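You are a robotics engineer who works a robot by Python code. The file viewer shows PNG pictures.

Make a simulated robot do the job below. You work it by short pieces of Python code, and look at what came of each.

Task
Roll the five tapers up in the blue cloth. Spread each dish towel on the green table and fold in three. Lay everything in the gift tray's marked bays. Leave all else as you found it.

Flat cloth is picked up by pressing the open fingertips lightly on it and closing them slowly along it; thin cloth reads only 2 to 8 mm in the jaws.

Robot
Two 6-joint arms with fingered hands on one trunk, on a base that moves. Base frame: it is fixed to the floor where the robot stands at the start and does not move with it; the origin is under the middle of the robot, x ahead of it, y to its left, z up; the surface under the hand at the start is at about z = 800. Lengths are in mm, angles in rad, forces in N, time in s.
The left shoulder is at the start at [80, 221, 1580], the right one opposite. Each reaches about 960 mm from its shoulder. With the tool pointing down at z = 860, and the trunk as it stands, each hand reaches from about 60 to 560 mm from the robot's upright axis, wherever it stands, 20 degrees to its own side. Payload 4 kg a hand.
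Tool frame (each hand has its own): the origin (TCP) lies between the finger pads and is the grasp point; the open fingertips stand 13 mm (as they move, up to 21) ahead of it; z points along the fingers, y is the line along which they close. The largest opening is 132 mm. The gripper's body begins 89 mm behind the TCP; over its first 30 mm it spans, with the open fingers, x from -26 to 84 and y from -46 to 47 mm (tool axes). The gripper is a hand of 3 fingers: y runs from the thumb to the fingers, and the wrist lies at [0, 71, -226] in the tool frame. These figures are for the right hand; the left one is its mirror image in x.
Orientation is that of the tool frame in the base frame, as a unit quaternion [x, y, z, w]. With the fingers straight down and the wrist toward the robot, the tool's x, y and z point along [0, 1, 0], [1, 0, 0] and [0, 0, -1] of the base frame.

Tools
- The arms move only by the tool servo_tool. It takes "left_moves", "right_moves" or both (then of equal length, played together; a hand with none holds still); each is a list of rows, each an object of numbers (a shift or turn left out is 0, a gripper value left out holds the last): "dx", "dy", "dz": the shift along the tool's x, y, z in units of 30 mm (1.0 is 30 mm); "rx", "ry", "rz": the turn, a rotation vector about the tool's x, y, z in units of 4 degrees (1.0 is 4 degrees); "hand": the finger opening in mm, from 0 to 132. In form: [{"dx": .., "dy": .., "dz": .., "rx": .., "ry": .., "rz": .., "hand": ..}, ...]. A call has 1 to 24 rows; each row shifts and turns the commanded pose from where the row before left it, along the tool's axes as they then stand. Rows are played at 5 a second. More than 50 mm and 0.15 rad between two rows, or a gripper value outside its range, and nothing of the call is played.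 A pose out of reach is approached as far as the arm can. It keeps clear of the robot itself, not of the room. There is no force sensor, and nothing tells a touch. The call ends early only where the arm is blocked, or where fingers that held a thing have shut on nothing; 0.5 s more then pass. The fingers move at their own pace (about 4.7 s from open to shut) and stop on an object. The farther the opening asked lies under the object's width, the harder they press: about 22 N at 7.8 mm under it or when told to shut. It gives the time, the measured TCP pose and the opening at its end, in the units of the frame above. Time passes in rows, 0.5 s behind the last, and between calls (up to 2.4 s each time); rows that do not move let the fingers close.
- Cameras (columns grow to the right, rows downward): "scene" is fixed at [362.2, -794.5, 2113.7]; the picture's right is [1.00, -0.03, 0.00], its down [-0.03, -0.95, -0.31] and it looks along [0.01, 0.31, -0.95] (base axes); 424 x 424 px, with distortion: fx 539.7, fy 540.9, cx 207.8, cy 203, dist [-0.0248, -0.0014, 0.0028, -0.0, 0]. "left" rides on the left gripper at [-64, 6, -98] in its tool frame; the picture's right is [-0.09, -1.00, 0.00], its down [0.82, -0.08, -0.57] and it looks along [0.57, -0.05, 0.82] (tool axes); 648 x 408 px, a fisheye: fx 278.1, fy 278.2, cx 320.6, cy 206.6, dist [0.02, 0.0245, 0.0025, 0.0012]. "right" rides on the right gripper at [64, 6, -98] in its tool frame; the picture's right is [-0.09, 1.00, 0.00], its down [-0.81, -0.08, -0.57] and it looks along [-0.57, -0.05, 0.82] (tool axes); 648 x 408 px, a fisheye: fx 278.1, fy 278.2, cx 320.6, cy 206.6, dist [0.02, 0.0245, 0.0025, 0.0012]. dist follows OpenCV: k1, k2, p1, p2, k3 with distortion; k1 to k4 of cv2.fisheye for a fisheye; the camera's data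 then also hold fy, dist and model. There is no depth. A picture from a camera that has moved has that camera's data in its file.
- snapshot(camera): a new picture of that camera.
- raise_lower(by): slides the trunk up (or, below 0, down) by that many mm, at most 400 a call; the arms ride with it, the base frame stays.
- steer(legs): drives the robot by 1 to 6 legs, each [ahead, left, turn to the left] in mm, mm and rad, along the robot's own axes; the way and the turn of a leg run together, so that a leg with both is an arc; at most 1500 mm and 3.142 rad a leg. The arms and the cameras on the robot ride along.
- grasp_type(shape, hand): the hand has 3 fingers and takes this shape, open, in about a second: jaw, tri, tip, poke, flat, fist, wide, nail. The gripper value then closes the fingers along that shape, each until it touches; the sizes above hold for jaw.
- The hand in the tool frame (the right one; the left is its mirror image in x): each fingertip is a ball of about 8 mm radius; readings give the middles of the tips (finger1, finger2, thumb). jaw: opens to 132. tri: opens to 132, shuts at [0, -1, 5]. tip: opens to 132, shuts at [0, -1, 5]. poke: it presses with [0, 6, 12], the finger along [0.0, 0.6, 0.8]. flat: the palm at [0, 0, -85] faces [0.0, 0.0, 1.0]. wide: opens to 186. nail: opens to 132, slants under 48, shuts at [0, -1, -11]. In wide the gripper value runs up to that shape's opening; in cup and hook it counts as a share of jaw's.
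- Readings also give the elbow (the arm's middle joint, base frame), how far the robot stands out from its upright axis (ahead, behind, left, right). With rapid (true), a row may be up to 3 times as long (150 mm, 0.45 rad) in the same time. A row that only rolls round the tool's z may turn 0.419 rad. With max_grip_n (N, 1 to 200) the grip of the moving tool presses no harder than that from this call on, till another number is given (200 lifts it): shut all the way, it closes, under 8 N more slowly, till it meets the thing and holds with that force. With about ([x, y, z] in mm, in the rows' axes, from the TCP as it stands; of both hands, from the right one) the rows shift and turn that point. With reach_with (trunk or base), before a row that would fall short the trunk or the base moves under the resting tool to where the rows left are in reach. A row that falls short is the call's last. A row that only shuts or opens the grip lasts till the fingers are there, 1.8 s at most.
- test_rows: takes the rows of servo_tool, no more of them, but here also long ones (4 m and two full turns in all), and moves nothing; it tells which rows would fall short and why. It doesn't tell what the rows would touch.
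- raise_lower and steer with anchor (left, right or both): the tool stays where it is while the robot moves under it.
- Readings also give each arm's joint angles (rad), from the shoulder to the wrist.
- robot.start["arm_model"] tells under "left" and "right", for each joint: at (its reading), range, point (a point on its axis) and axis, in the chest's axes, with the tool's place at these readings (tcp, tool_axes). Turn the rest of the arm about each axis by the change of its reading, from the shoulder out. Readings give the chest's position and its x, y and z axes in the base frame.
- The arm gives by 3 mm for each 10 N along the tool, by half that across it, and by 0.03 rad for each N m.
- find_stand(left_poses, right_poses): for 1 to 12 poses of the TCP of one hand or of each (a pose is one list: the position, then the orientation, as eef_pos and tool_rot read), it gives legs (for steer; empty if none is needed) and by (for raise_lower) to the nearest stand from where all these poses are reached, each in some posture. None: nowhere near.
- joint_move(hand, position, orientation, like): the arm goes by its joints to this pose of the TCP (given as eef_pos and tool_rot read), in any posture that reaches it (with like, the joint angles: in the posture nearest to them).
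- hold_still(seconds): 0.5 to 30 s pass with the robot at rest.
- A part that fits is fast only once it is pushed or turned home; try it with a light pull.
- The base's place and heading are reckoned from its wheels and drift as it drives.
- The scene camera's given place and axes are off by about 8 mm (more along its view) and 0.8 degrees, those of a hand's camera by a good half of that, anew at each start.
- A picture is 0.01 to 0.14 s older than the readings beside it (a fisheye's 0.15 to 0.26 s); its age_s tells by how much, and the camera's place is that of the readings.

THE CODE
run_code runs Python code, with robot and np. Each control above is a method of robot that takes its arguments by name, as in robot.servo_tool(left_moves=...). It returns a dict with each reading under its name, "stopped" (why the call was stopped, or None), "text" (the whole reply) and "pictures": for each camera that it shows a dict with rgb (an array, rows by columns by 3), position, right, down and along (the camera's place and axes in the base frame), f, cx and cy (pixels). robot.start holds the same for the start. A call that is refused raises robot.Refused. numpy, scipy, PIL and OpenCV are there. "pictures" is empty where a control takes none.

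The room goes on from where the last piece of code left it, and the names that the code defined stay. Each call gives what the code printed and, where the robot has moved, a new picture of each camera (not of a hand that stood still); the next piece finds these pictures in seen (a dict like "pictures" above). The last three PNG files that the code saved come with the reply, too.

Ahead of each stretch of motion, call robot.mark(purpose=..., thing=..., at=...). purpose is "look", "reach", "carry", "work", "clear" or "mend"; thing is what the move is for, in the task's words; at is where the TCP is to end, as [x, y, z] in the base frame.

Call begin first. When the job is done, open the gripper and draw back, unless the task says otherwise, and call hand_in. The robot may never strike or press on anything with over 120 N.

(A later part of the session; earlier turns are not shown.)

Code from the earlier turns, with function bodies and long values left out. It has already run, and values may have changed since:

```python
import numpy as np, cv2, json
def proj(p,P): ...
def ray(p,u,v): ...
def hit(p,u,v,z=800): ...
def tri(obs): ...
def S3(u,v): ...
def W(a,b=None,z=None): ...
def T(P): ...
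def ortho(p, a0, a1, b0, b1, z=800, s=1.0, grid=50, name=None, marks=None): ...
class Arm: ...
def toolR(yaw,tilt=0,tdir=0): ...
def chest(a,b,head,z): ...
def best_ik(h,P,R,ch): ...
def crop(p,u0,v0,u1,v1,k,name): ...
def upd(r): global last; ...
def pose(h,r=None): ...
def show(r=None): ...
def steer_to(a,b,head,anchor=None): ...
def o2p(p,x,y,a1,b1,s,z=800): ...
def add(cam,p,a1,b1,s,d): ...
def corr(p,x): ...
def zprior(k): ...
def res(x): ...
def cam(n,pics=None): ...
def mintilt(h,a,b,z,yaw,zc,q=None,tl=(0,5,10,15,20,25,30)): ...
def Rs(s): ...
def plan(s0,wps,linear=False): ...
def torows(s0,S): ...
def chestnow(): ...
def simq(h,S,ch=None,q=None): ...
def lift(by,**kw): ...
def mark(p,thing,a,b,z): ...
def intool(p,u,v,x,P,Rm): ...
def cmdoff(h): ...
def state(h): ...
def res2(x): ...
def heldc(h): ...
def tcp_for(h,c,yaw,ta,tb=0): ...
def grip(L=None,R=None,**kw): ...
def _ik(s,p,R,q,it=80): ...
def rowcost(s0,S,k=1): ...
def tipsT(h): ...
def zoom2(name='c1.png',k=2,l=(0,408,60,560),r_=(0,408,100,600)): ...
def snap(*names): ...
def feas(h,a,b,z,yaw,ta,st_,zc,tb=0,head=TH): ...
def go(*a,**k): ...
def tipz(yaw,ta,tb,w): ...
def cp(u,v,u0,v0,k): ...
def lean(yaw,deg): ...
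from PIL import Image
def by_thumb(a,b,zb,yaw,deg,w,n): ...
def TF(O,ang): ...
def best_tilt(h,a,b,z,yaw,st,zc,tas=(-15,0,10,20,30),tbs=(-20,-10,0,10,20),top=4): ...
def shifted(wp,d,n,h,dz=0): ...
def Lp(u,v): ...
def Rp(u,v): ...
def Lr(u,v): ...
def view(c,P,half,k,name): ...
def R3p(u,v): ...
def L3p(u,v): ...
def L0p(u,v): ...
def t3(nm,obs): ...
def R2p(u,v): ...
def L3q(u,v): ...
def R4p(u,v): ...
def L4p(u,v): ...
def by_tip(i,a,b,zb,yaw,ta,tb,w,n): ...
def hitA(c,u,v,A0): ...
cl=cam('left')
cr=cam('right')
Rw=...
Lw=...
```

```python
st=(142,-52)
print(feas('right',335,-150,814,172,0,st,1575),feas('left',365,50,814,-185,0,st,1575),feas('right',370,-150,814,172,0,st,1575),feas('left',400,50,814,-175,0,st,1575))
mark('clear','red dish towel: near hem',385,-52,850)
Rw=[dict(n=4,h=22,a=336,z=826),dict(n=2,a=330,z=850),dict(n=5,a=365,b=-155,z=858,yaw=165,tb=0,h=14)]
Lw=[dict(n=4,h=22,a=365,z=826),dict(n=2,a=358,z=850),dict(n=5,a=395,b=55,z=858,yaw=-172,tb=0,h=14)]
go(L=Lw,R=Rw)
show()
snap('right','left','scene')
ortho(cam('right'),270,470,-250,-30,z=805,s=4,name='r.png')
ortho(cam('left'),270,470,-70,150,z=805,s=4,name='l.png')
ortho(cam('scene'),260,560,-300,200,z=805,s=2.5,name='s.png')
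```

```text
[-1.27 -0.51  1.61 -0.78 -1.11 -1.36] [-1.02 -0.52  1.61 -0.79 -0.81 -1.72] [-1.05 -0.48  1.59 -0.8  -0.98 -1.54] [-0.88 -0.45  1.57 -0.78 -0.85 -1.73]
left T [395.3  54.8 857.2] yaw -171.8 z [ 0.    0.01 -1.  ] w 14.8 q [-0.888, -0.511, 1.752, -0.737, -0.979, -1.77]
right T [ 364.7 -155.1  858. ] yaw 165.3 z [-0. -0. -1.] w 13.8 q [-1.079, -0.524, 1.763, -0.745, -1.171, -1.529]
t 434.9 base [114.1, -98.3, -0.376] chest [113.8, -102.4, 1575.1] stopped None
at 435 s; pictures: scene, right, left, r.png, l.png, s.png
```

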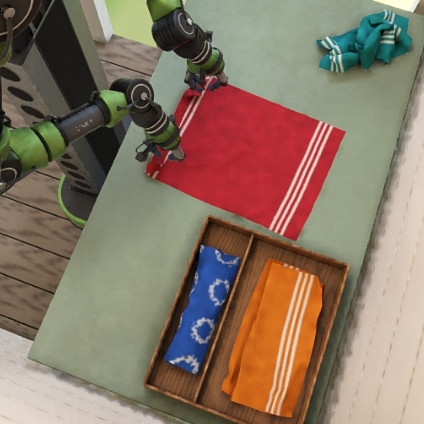

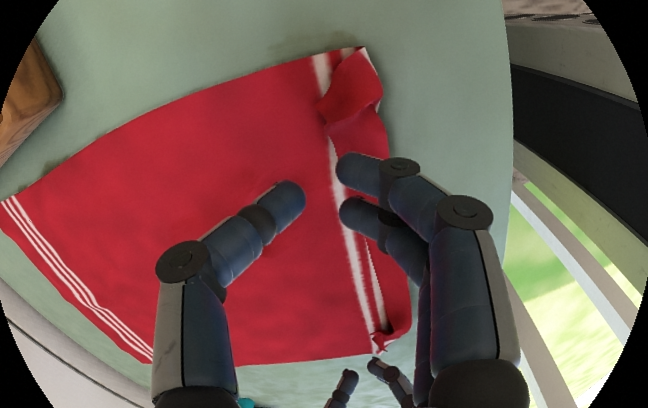

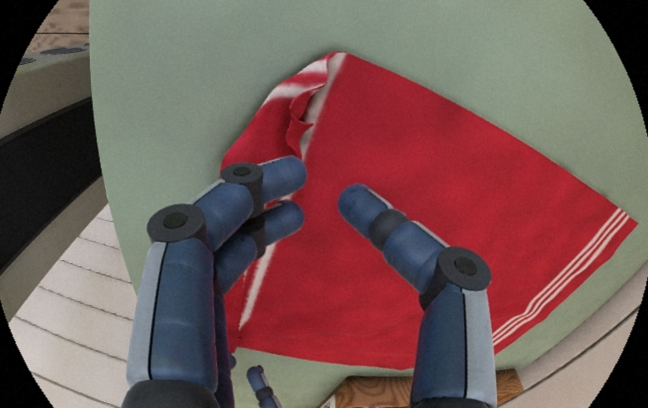

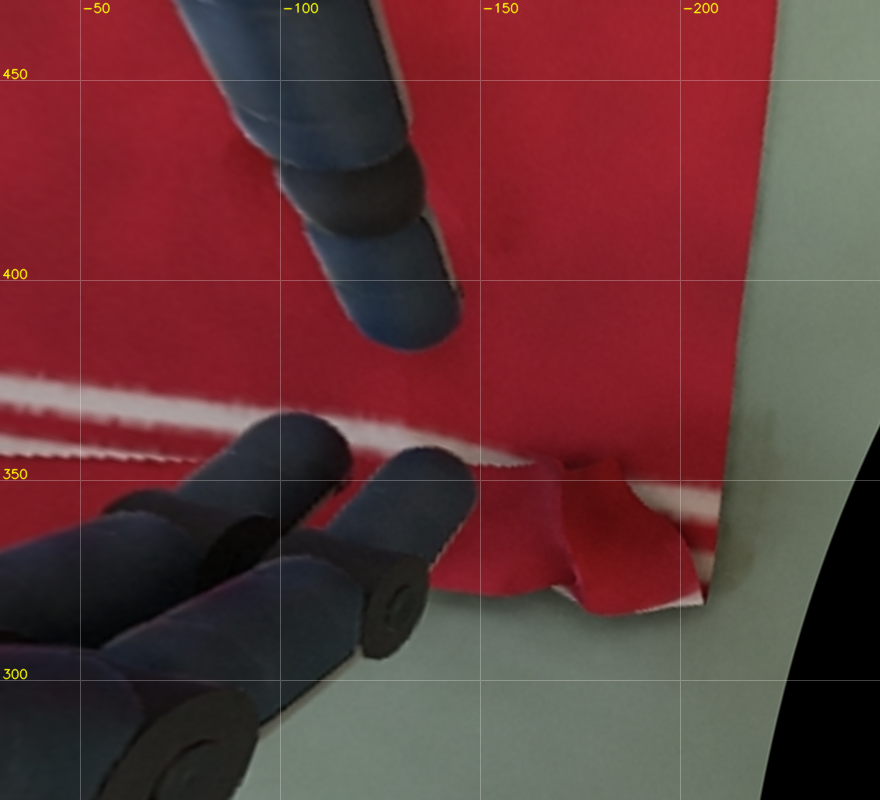

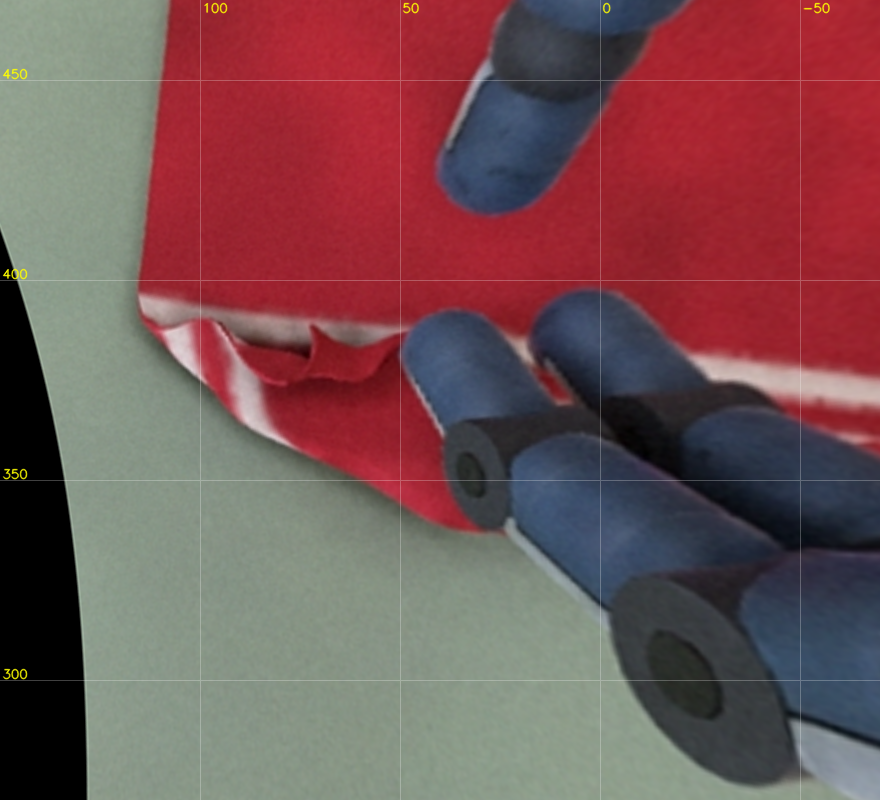

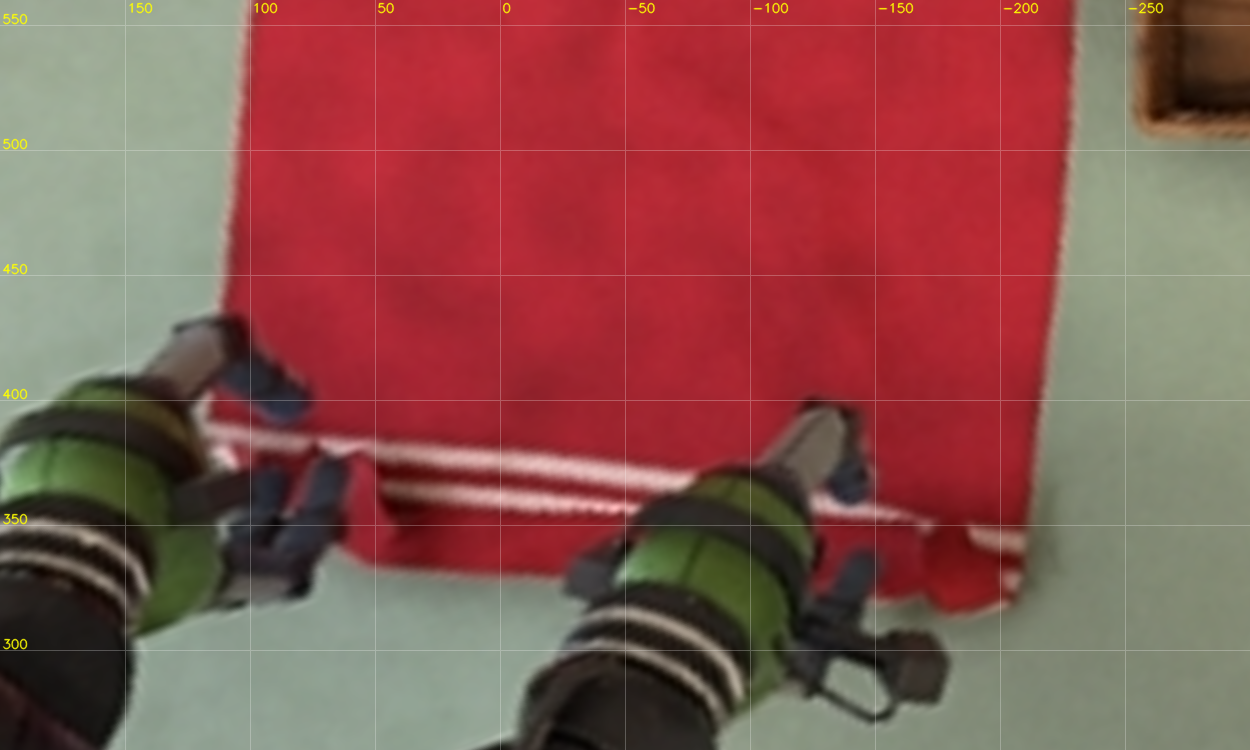

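```python
def stroke_wps(fa,fb,yaw,w0,w1,n0=4,zb=799.5,l0=4.5,l1=1.8):
    d=np.array([np.cos(np.radians(yaw)),np.sin(np.radians(yaw))]);th=np.array([fa,fb])-d*(w0+16)
    n=int(np.ceil((w1-w0)/5.2))
    return [by_thumb(th[0],th[1],826,yaw,l0,w0,n0),by_thumb(th[0],th[1],zb,yaw,l0,w0,3),by_thumb(th[0],th[1],zb,yaw,l1,w1,n),by_thumb(th[0],th[1],zb+35,yaw,l1,w1,3)]
Rw=stroke_wps(346,-172,183,14,78);Lw=stroke_wps(378,56,-203,14,78)
go(L=Lw,R=Rw,dry=True)
```

```text
left n 24 ikerr 0.2 at [] qmin [-0.84 -0.61  1.6  -0.68 -0.88 -2.69] qmax [-0.67 -0.47  1.77 -0.28 -0.5  -1.93] dq 0.25
right n 24 ikerr 0.2 at [] qmin [-1.13 -0.63  1.63 -0.78 -1.08 -2.  ] qmax [-0.84 -0.53  1.78 -0.61 -0.75 -1.6 ] dq 0.12
every row is in reach
at 435 s; pictures: scene
```

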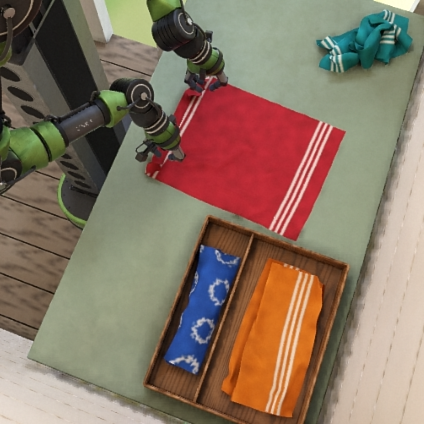

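```python
mark('work','red dish towel: stroke the hem flat',345,-55,815)
go(L=Lw,R=Rw)
show()
snap('right','left','scene')
ortho(cam('right'),250,470,-250,-30,z=803,s=4,name='r.png')
ortho(cam('left'),250,470,-70,150,z=803,s=4,name='l.png')
ortho(cam('scene'),260,860,-300,200,z=803,s=2,name='s.png')
```

```text
left T [361.9  63.1 848.5] yaw 156.7 z [-0.03  0.01 -1.  ] w 77.0 q [-0.766, -0.616, 1.778, -0.408, -0.565, -2.499]
right T [ 329.5 -172.9  848.1] yaw -177.2 z [-0.03  0.   -1.  ] w 78.8 q [-1.152, -0.63, 1.782, -0.737, -0.958, -1.66]
t 440.9 base [114.2, -98.3, -0.376] chest [113.5, -102.3, 1575.1] stopped None
at 441 s; pictures: scene, right, left, r.png, l.png, s.png
```

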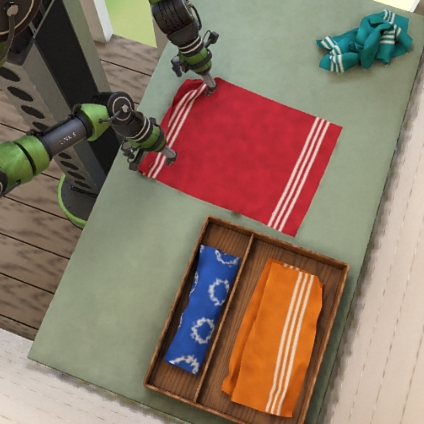

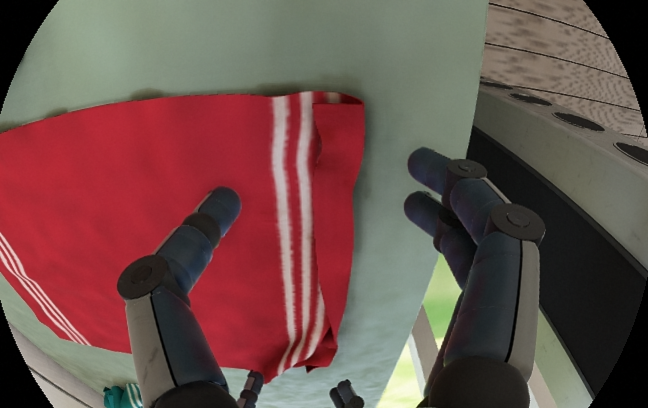

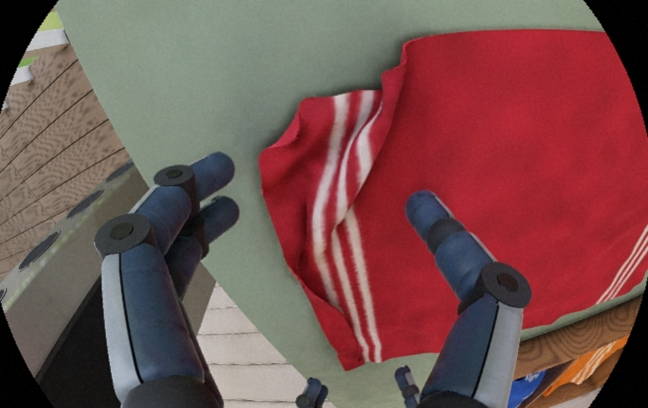

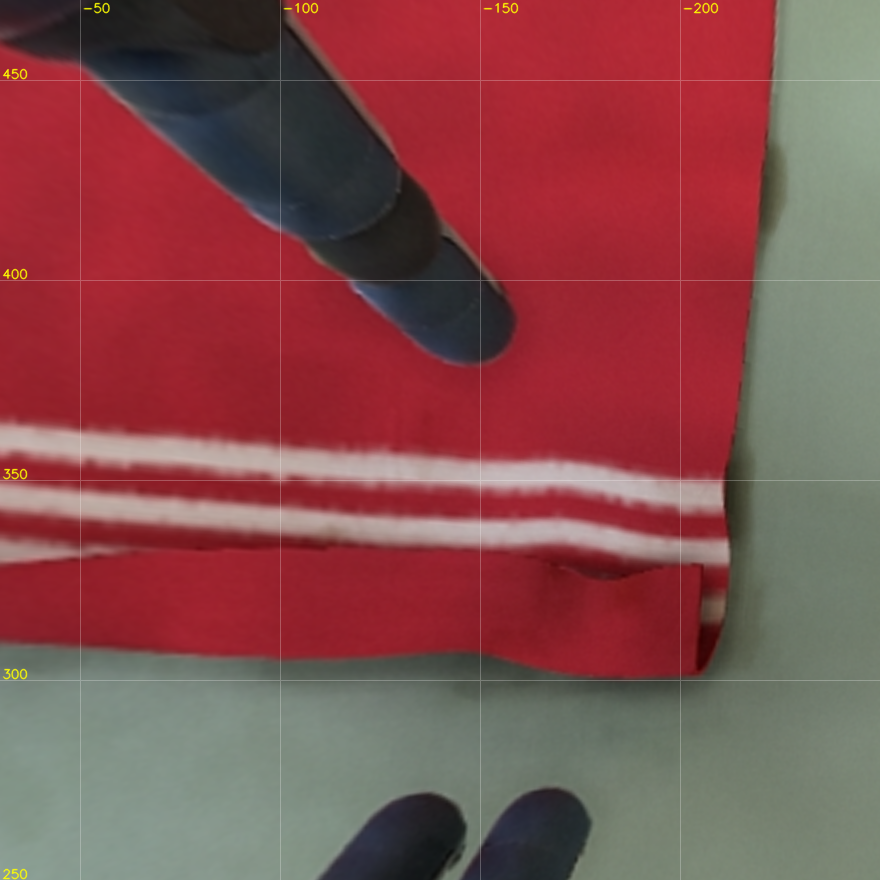

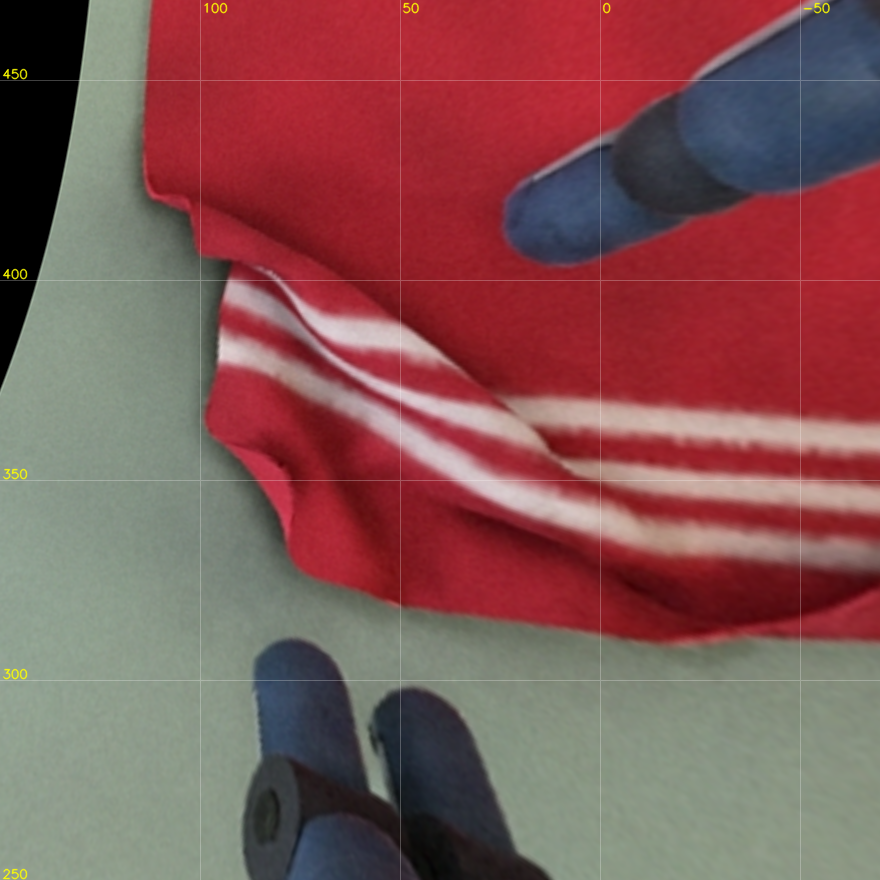

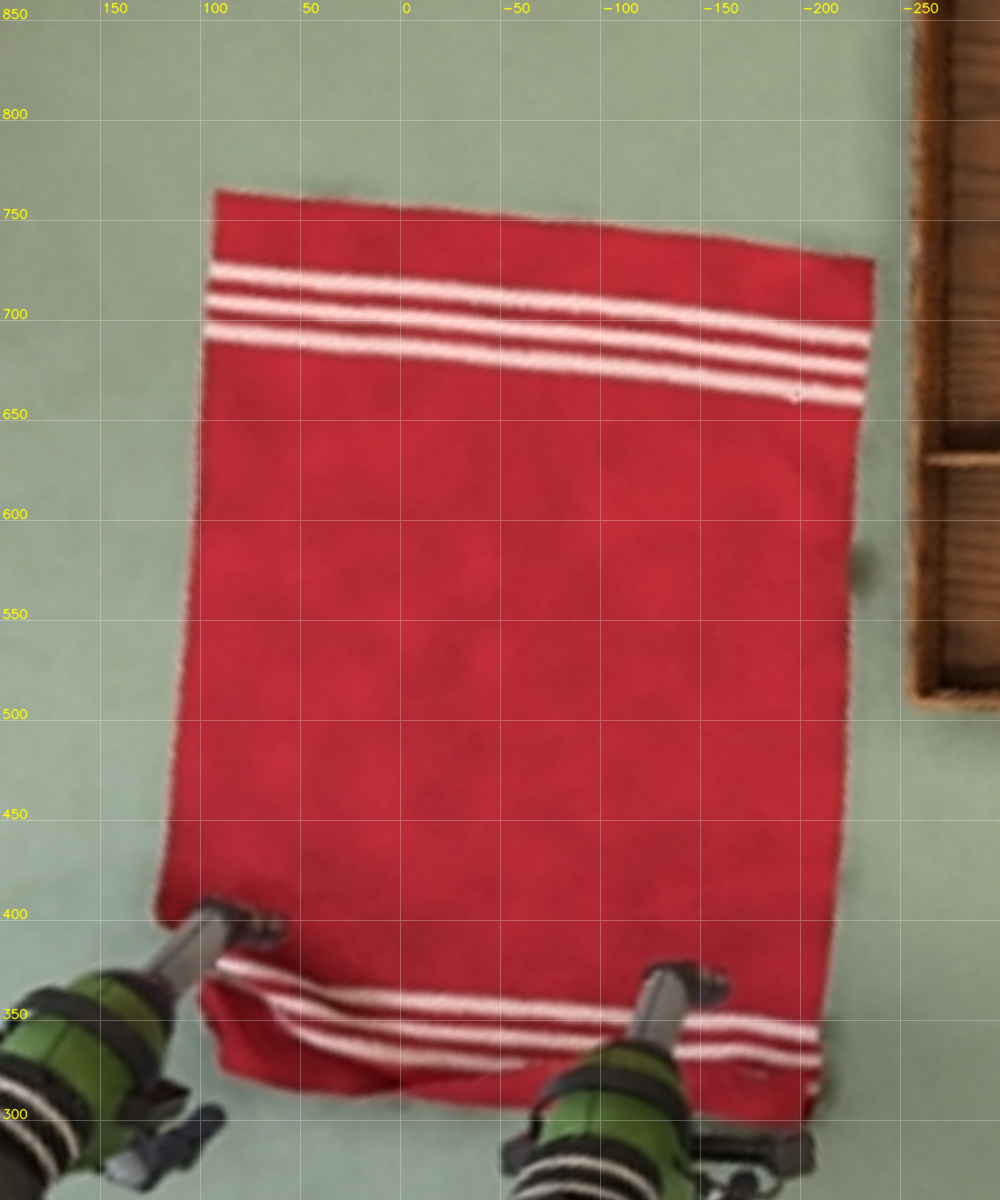

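```python
l=lean(157,-15)
def by_fingers(a,b,zb,yaw,deg,w,n):
    l=lean(yaw,deg);o=tipz(yaw,l['ta'],l['tb'],w)[:2].mean(0)
    return dict(n=n,a=a-o[0],b=b-o[1],z=zb-o[2],yaw=yaw,h=w,**l)
yl=state('left')[3];print(yl,state('right')[3])
yl=-203 if yl<0 else 157
Lw=[by_fingers(352,80,830,yl,-16,66,3),by_fingers(352,80,800.8,yl,-16,60,3),by_fingers(313,104,800.8,yl,-16,60,5),by_fingers(316,103,840,yl,-10,56,3)]
yr=183 if state('right')[3]>0 else -177
Rw=[dict(n=3,z=880,a=380),dict(n=11,a=700,b=-205,z=868,yaw=yr-9,ta=0,tb=0,h=48)]
mark('work','red dish towel: draw the near left corner flat',350,88,825)
go(L=Lw,R=Rw)
show()
snap('right','left','scene')
ortho(cam('right'),620,800,-280,-80,z=802,s=4,name='r.png')
ortho(cam('left'),250,470,-70,150,z=803,s=4,name='l.png')
ortho(cam('scene'),260,860,-300,200,z=803,s=2,name='s.png')
```

```text
-203.32786598330387 182.7952629964387
left T [348.7  89.4 858.8] yaw 157.2 z [ 0.16 -0.07 -0.99] w 55.4 q [-0.979, -0.759, 1.792, -1.08, -0.497, -1.716]
right T [ 699.8 -205.   868.5] yaw 174.0 z [ 0.  0. -1.] w 47.6 q [-0.185, 0.133, 1.211, -0.29, -0.684, -2.688]
t 444.8 base [114.2, -98.4, -0.376] chest [115.3, -102.0, 1575.1] stopped None
at 445 s; pictures: scene, right, left, r.png, l.png, s.png
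```

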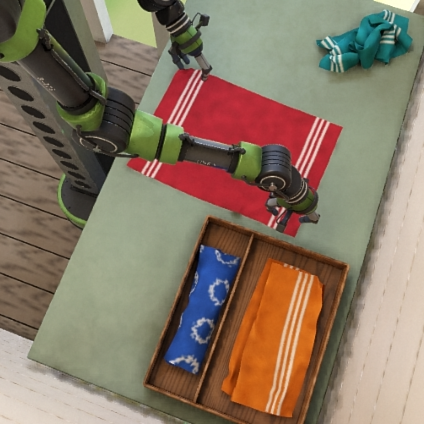

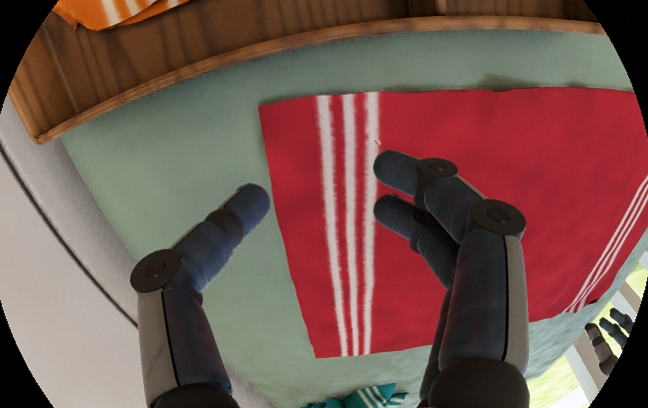

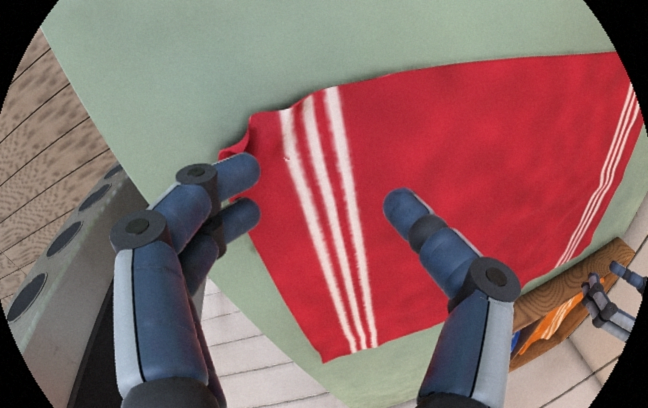

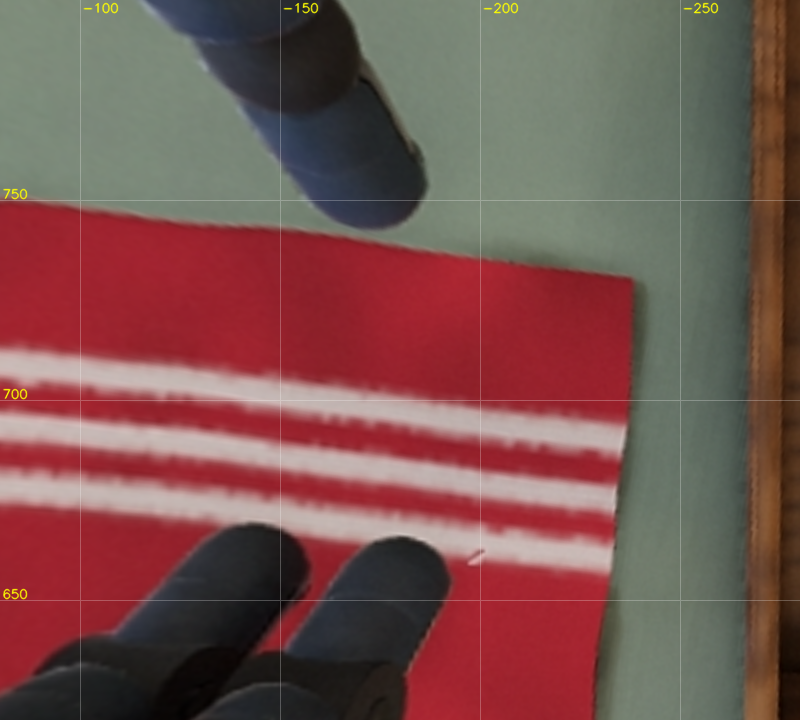

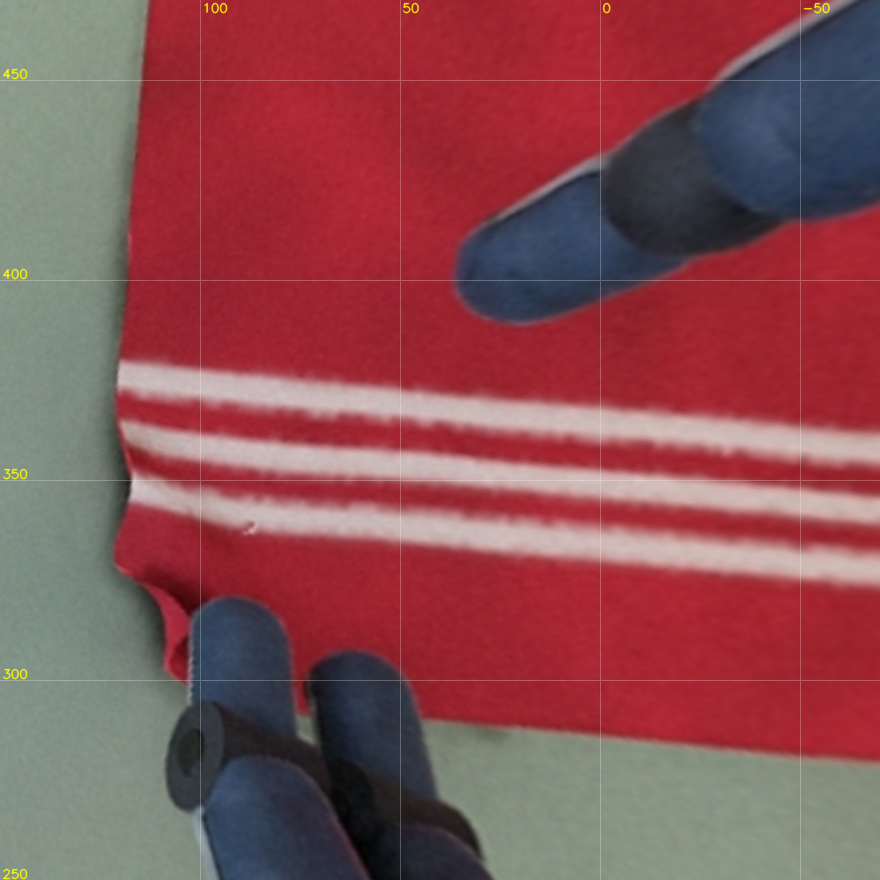

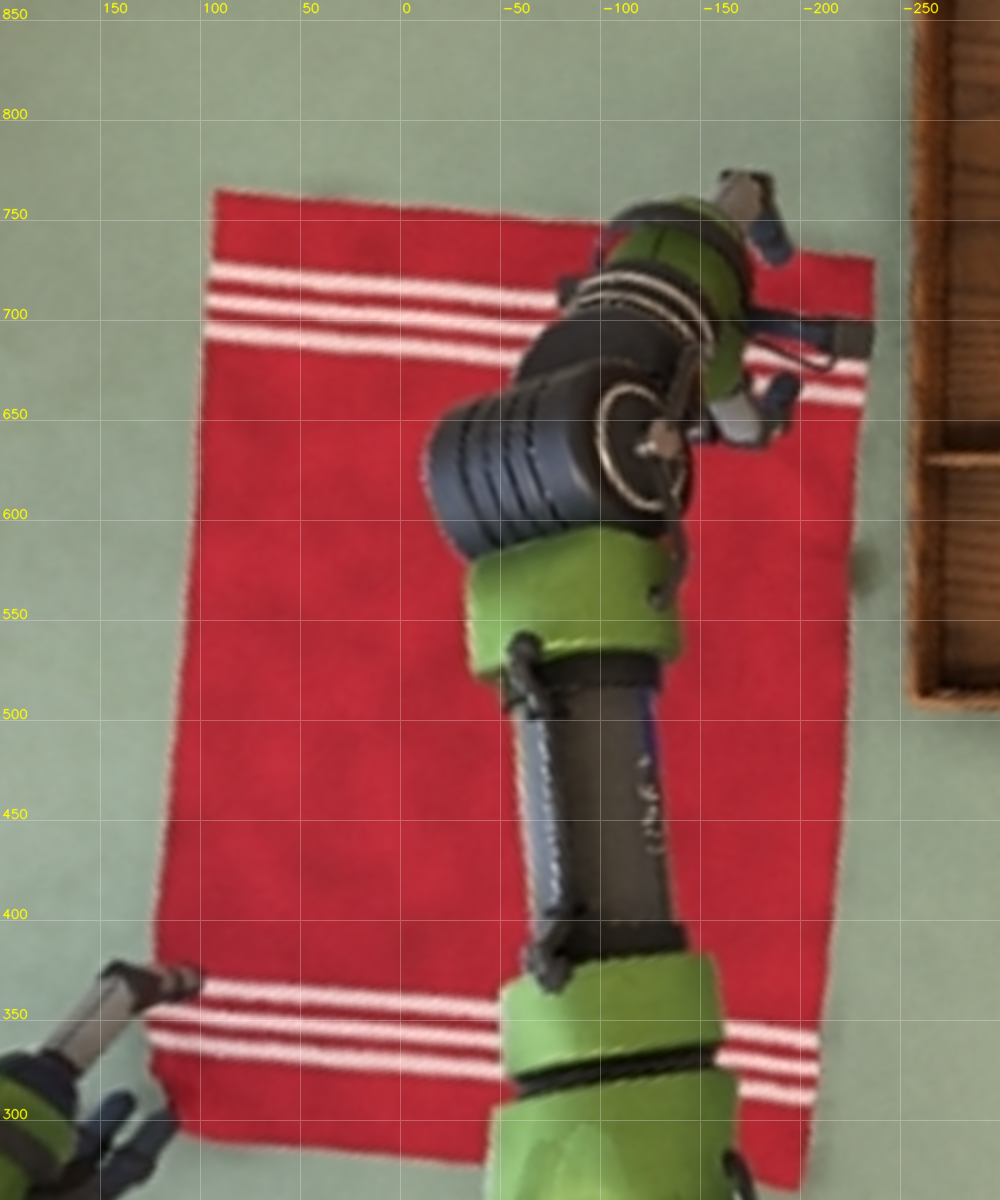

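```python
mark('reach','red dish towel: far corners',712,-72,814)
pR=by_thumb(727,-219,798.7,171,2.0,48,3);pL=by_thumb(758.5,74,798.7,-169,2.0,48,3)
go(L=[dict(n=3,a=420,z=885,yaw=-190,ta=0,tb=0),by_thumb(758.5,74,822,-169,2.0,48,10),pL],R=[dict(n=8),by_thumb(727,-219,822,171,2.0,48,5),pR])
print(cmdoff('left'),cmdoff('right'));print(tipsT('left'),tipsT('right'))
snap('right','left');p1=np.hstack([seen[c]['rgb'][80:300,180:460] for c in('left','right')])
go(R=[shifted(pR,0,8,17,-.7)],L=[shifted(pL,0,8,17,-.7)])
print(cmdoff('left'),cmdoff('right'));show()
snap('right','left');p2=np.hstack([seen[c]['rgb'][80:300,180:460] for c in('left','right')])
Image.fromarray(np.vstack([p1,p2])).resize((1400,1100),Image.LANCZOS).save('r.png')
```

```text
[-1.88078533  0.09686526 -2.43487148] [-1.10135745  0.94939979 -2.95182281]
[[694.79584765  71.48481784 810.72518677]
 [700.58396199  48.76469147 811.84482498]
 [760.19209837  72.45450961 810.7346027 ]] [[ 663.0909267  -221.61223481  810.08686717]
 [ 666.4482631  -198.04665045  810.12593478]
 [ 727.37239344 -219.91939135  809.64266647]]
[-1.30055228  1.00311592 -2.00355528] [ 0.0248238   0.1877713  -3.35785793]
left T [728.2  67.1 813.6] yaw -169.2 z [-0.04 -0.01 -1.  ] w 10.9 q [-0.248, 0.391, 0.668, -0.555, -0.513, -2.293]
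right T [ 696.3 -214.8  813.8] yaw 170.9 z [-0.04  0.01 -1.  ] w 12.0 q [-0.166, 0.227, 0.918, -0.38, -0.546, -2.552]
t 451.2 base [114.1, -98.3, -0.376] chest [114.8, -102.8, 1575.2] stopped None
at 451 s; pictures: scene, right, left, r.png
```

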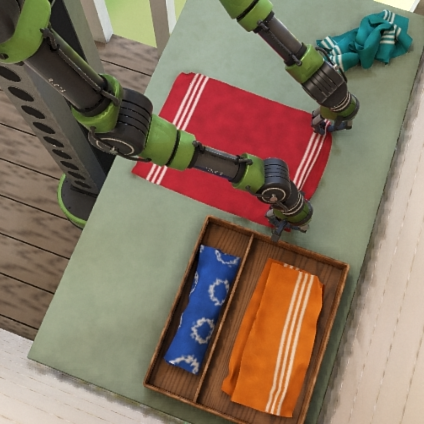

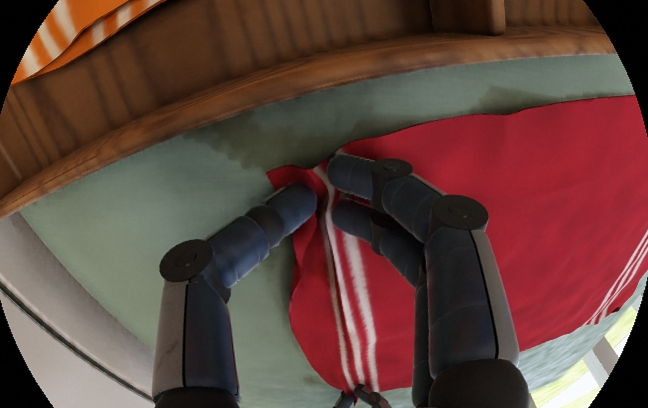

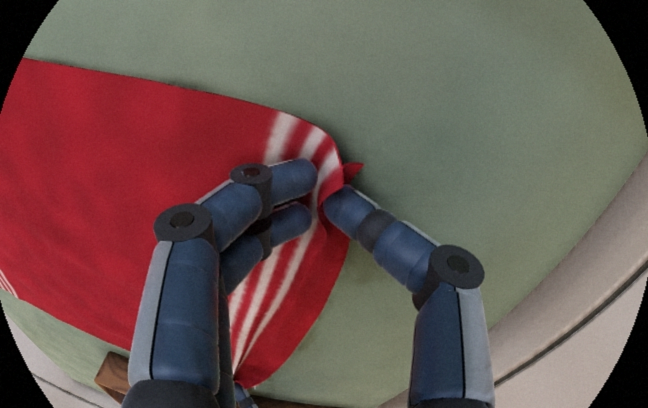

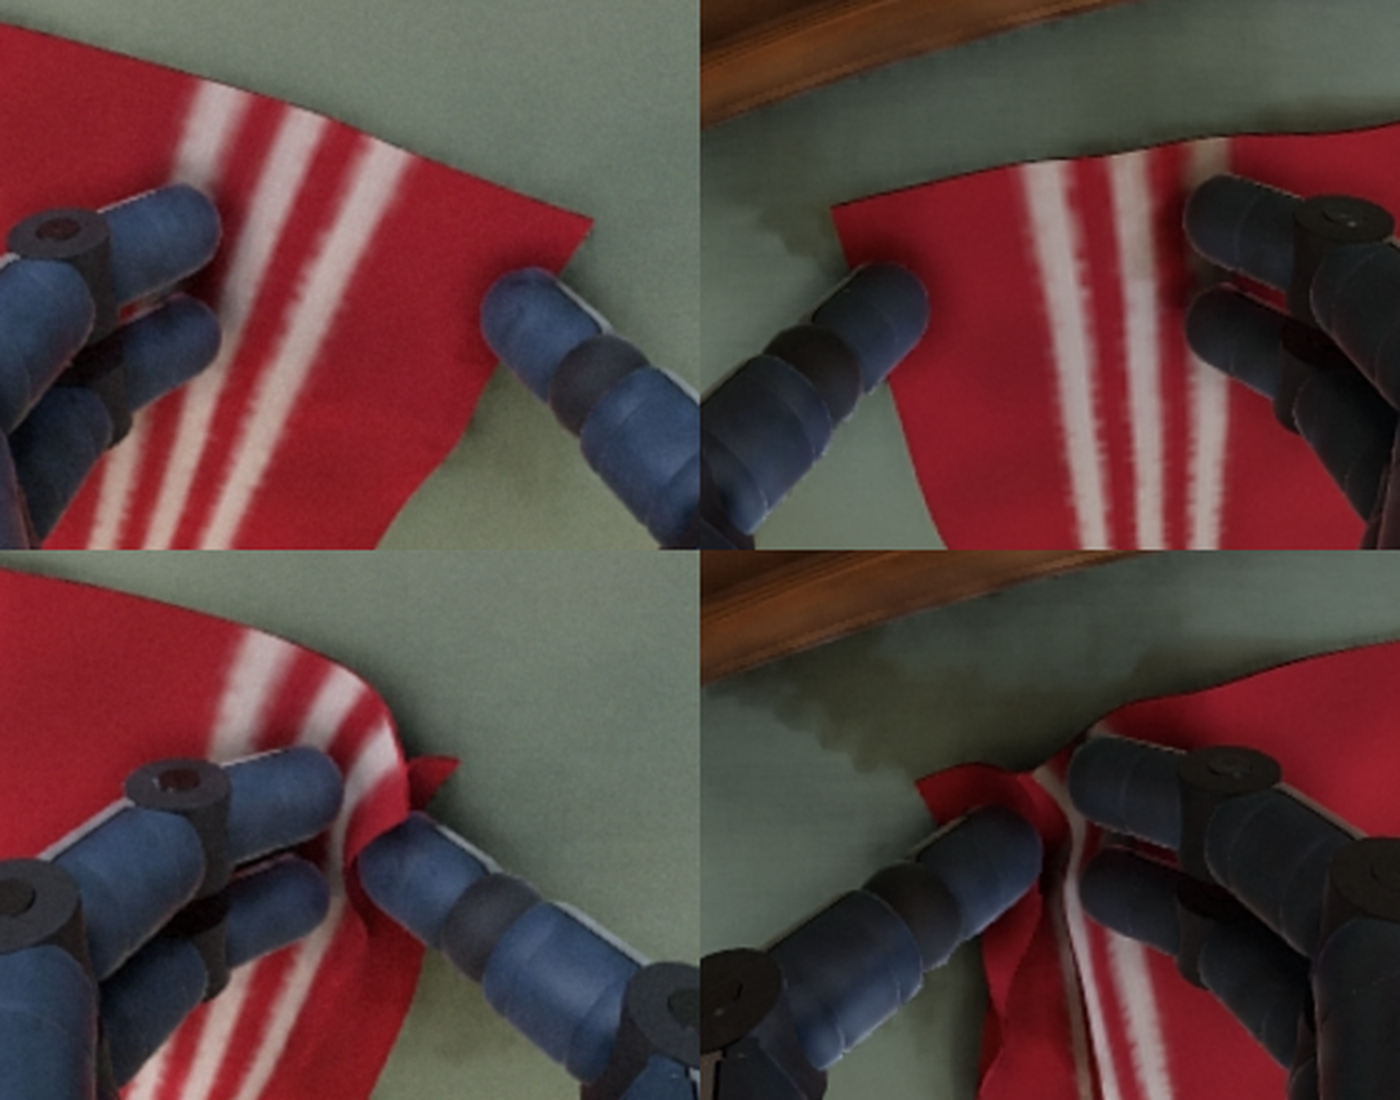

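```python
grip(L=0,R=0)
show()
snap('scene')
ortho(cam('scene'),240,800,-300,200,z=803,s=2,name='s.png')
def zfold(O,ang,Lp,third,yR,yL,dR=0,dL=0,yawR=168,yawL=-168):
    F=TF(O,ang);out=[]
    for y,d,yw in((yL,dL,yawL),(yR,dR,yawR)):
        h=Lp+d-third;zp=806+h
        w=[dict(n=2,z=850,**F(Lp+d-8,y)),dict(n=3,z=806+.55*h,ta=0,tb=0,yaw=yw,**F(third+.75*h,y)),dict(n=3,z=806+.9*h,**F(third+.33*h,y)),dict(n=2,z=zp,**F(third-10,y)),dict(n=2,z=zp-22,ta=-5,**F(third-55,y)),dict(n=5,z=zp-152,ta=-15,**F(-22,y))]
        out.append(w)
    return out
Lw,Rw=zfold((284,-203),-4.6,433,157,24,303)
for l,r in zip(Lw,Rw): print(l,r)
go(L=Lw,R=Rw,dry=True)
```

```text
left T [727.7  67.1 812.4] yaw -169.2 z [-0.04 -0.01 -1.  ] w 7.8 q [-0.248, 0.391, 0.667, -0.553, -0.513, -2.295]
right T [ 695.8 -215.   812.4] yaw 170.9 z [-0.04  0.01 -1.  ] w 9.6 q [-0.166, 0.227, 0.915, -0.38, -0.545, -2.552]
t 452.0 base [114.2, -98.3, -0.376] chest [115.4, -103.1, 1575.0] stopped None
{'n': 2, 'z': 850, 'a': np.float64(731.9), 'b': np.float64(64.9)} {'n': 2, 'z': 850, 'a': np.float64(709.6), 'b': np.float64(-213.2)}
{'n': 3, 'z': 957.8, 'ta': 0, 'tb': 0, 'yaw': -168, 'a': np.float64(671.1), 'b': np.float64(69.8)} {'n': 3, 'z': 957.8, 'ta': 0, 'tb': 0, 'yaw': 168, 'a': np.float64(648.8), 'b': np.float64(-208.3)}
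{'n': 3, 'z': 1054.4, 'a': np.float64(555.6), 'b': np.float64(79.1)} {'n': 3, 'z': 1054.4, 'a': np.float64(533.2), 'b': np.float64(-199.0)}
{'n': 2, 'z': 1082, 'a': np.float64(454.8), 'b': np.float64(87.2)} {'n': 2, 'z': 1082, 'a': np.float64(432.5), 'b': np.float64(-190.9)}
{'n': 2, 'z': 1060, 'ta': -5, 'a': np.float64(410.0), 'b': np.float64(90.8)} {'n': 2, 'z': 1060, 'ta': -5, 'a': np.float64(387.6), 'b': np.float64(-187.3)}
{'n': 5, 'z': 930, 'ta': -15, 'a': np.float64(286.4), 'b': np.float64(100.8)} {'n': 5, 'z': 930, 'ta': -15, 'a': np.float64(264.0), 'b': np.float64(-177.3)}
left n 18 ikerr 0.1 at [] qmin [-0.97 -0.74  0.73 -0.5  -1.4  -2.58] qmax [-0.25  0.38  2.42 -0.36 -0.56 -1.86] dq 0.25
right n 18 ikerr 0.1 at [] qmin [-1.27 -0.71  0.94 -0.5  -1.43 -2.65] qmax [-0.16  0.24  2.45 -0.3  -0.58 -1.61] dq 0.22
every row is in reach
at 452 s; pictures: scene, left, s.png
```

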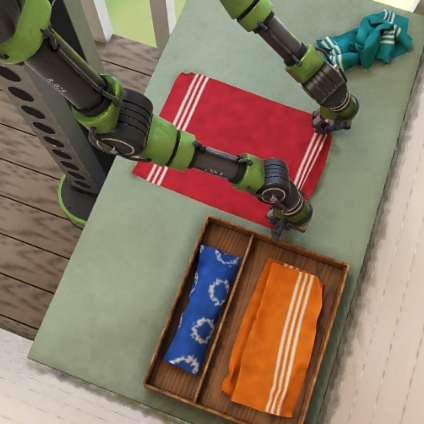

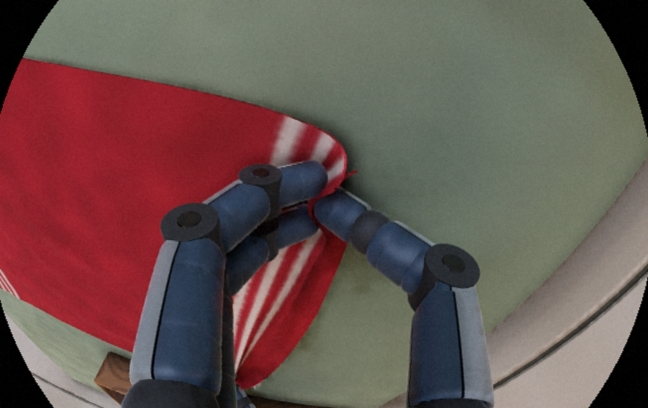

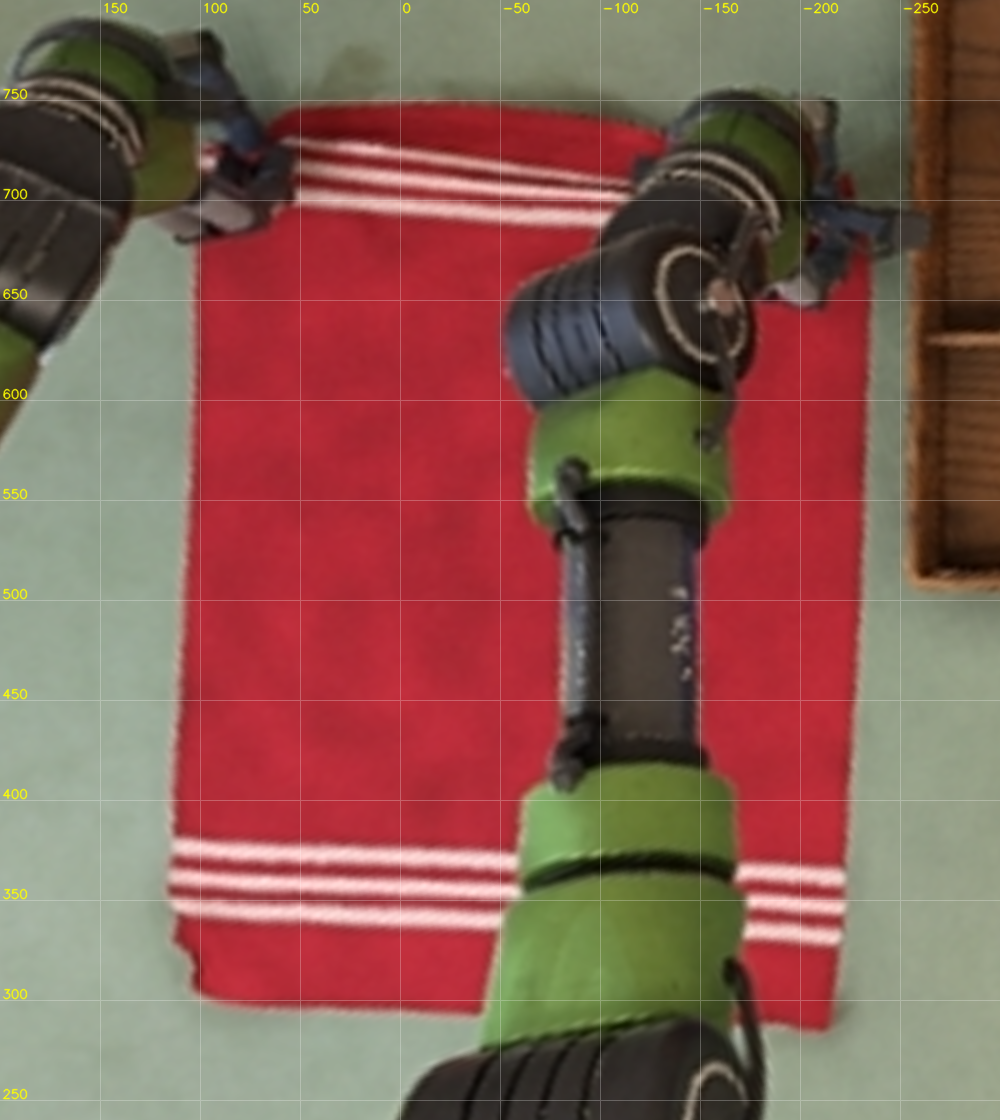

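```python
Lw,Rw=zfold((285,-214),-2.9,433,157,23,301,dR=-17)
mark('work','red dish towel: fold the middle third over the near third',272,-52,922)
go(L=Lw,R=Rw)
show()
snap('right','left','scene')
Image.fromarray(seen['right']['rgb']).resize((1296,816),Image.LANCZOS).save('r.png')
Image.fromarray(seen['left']['rgb']).resize((1296,816),Image.LANCZOS).save('l.png')
ortho(cam('scene'),230,560,-300,200,z=805,s=2.5,name='s.png')
```

```text
left T [277.6  84.8 929.3] yaw -167.3 z [-0.26 -0.   -0.97] w 7.3 q [-1.134, -0.726, 2.1, -0.457, -1.34, -1.712]
right T [ 263.4 -191.9  912.8] yaw 167.5 z [-0.26 -0.   -0.97] w 8.6 q [-1.258, -0.724, 2.047, -0.459, -1.351, -1.585]
t 456.3 base [114.2, -98.3, -0.376] chest [113.5, -102.3, 1575.1] stopped None
at 456 s; pictures: scene, right, left, r.png, l.png, s.png
```

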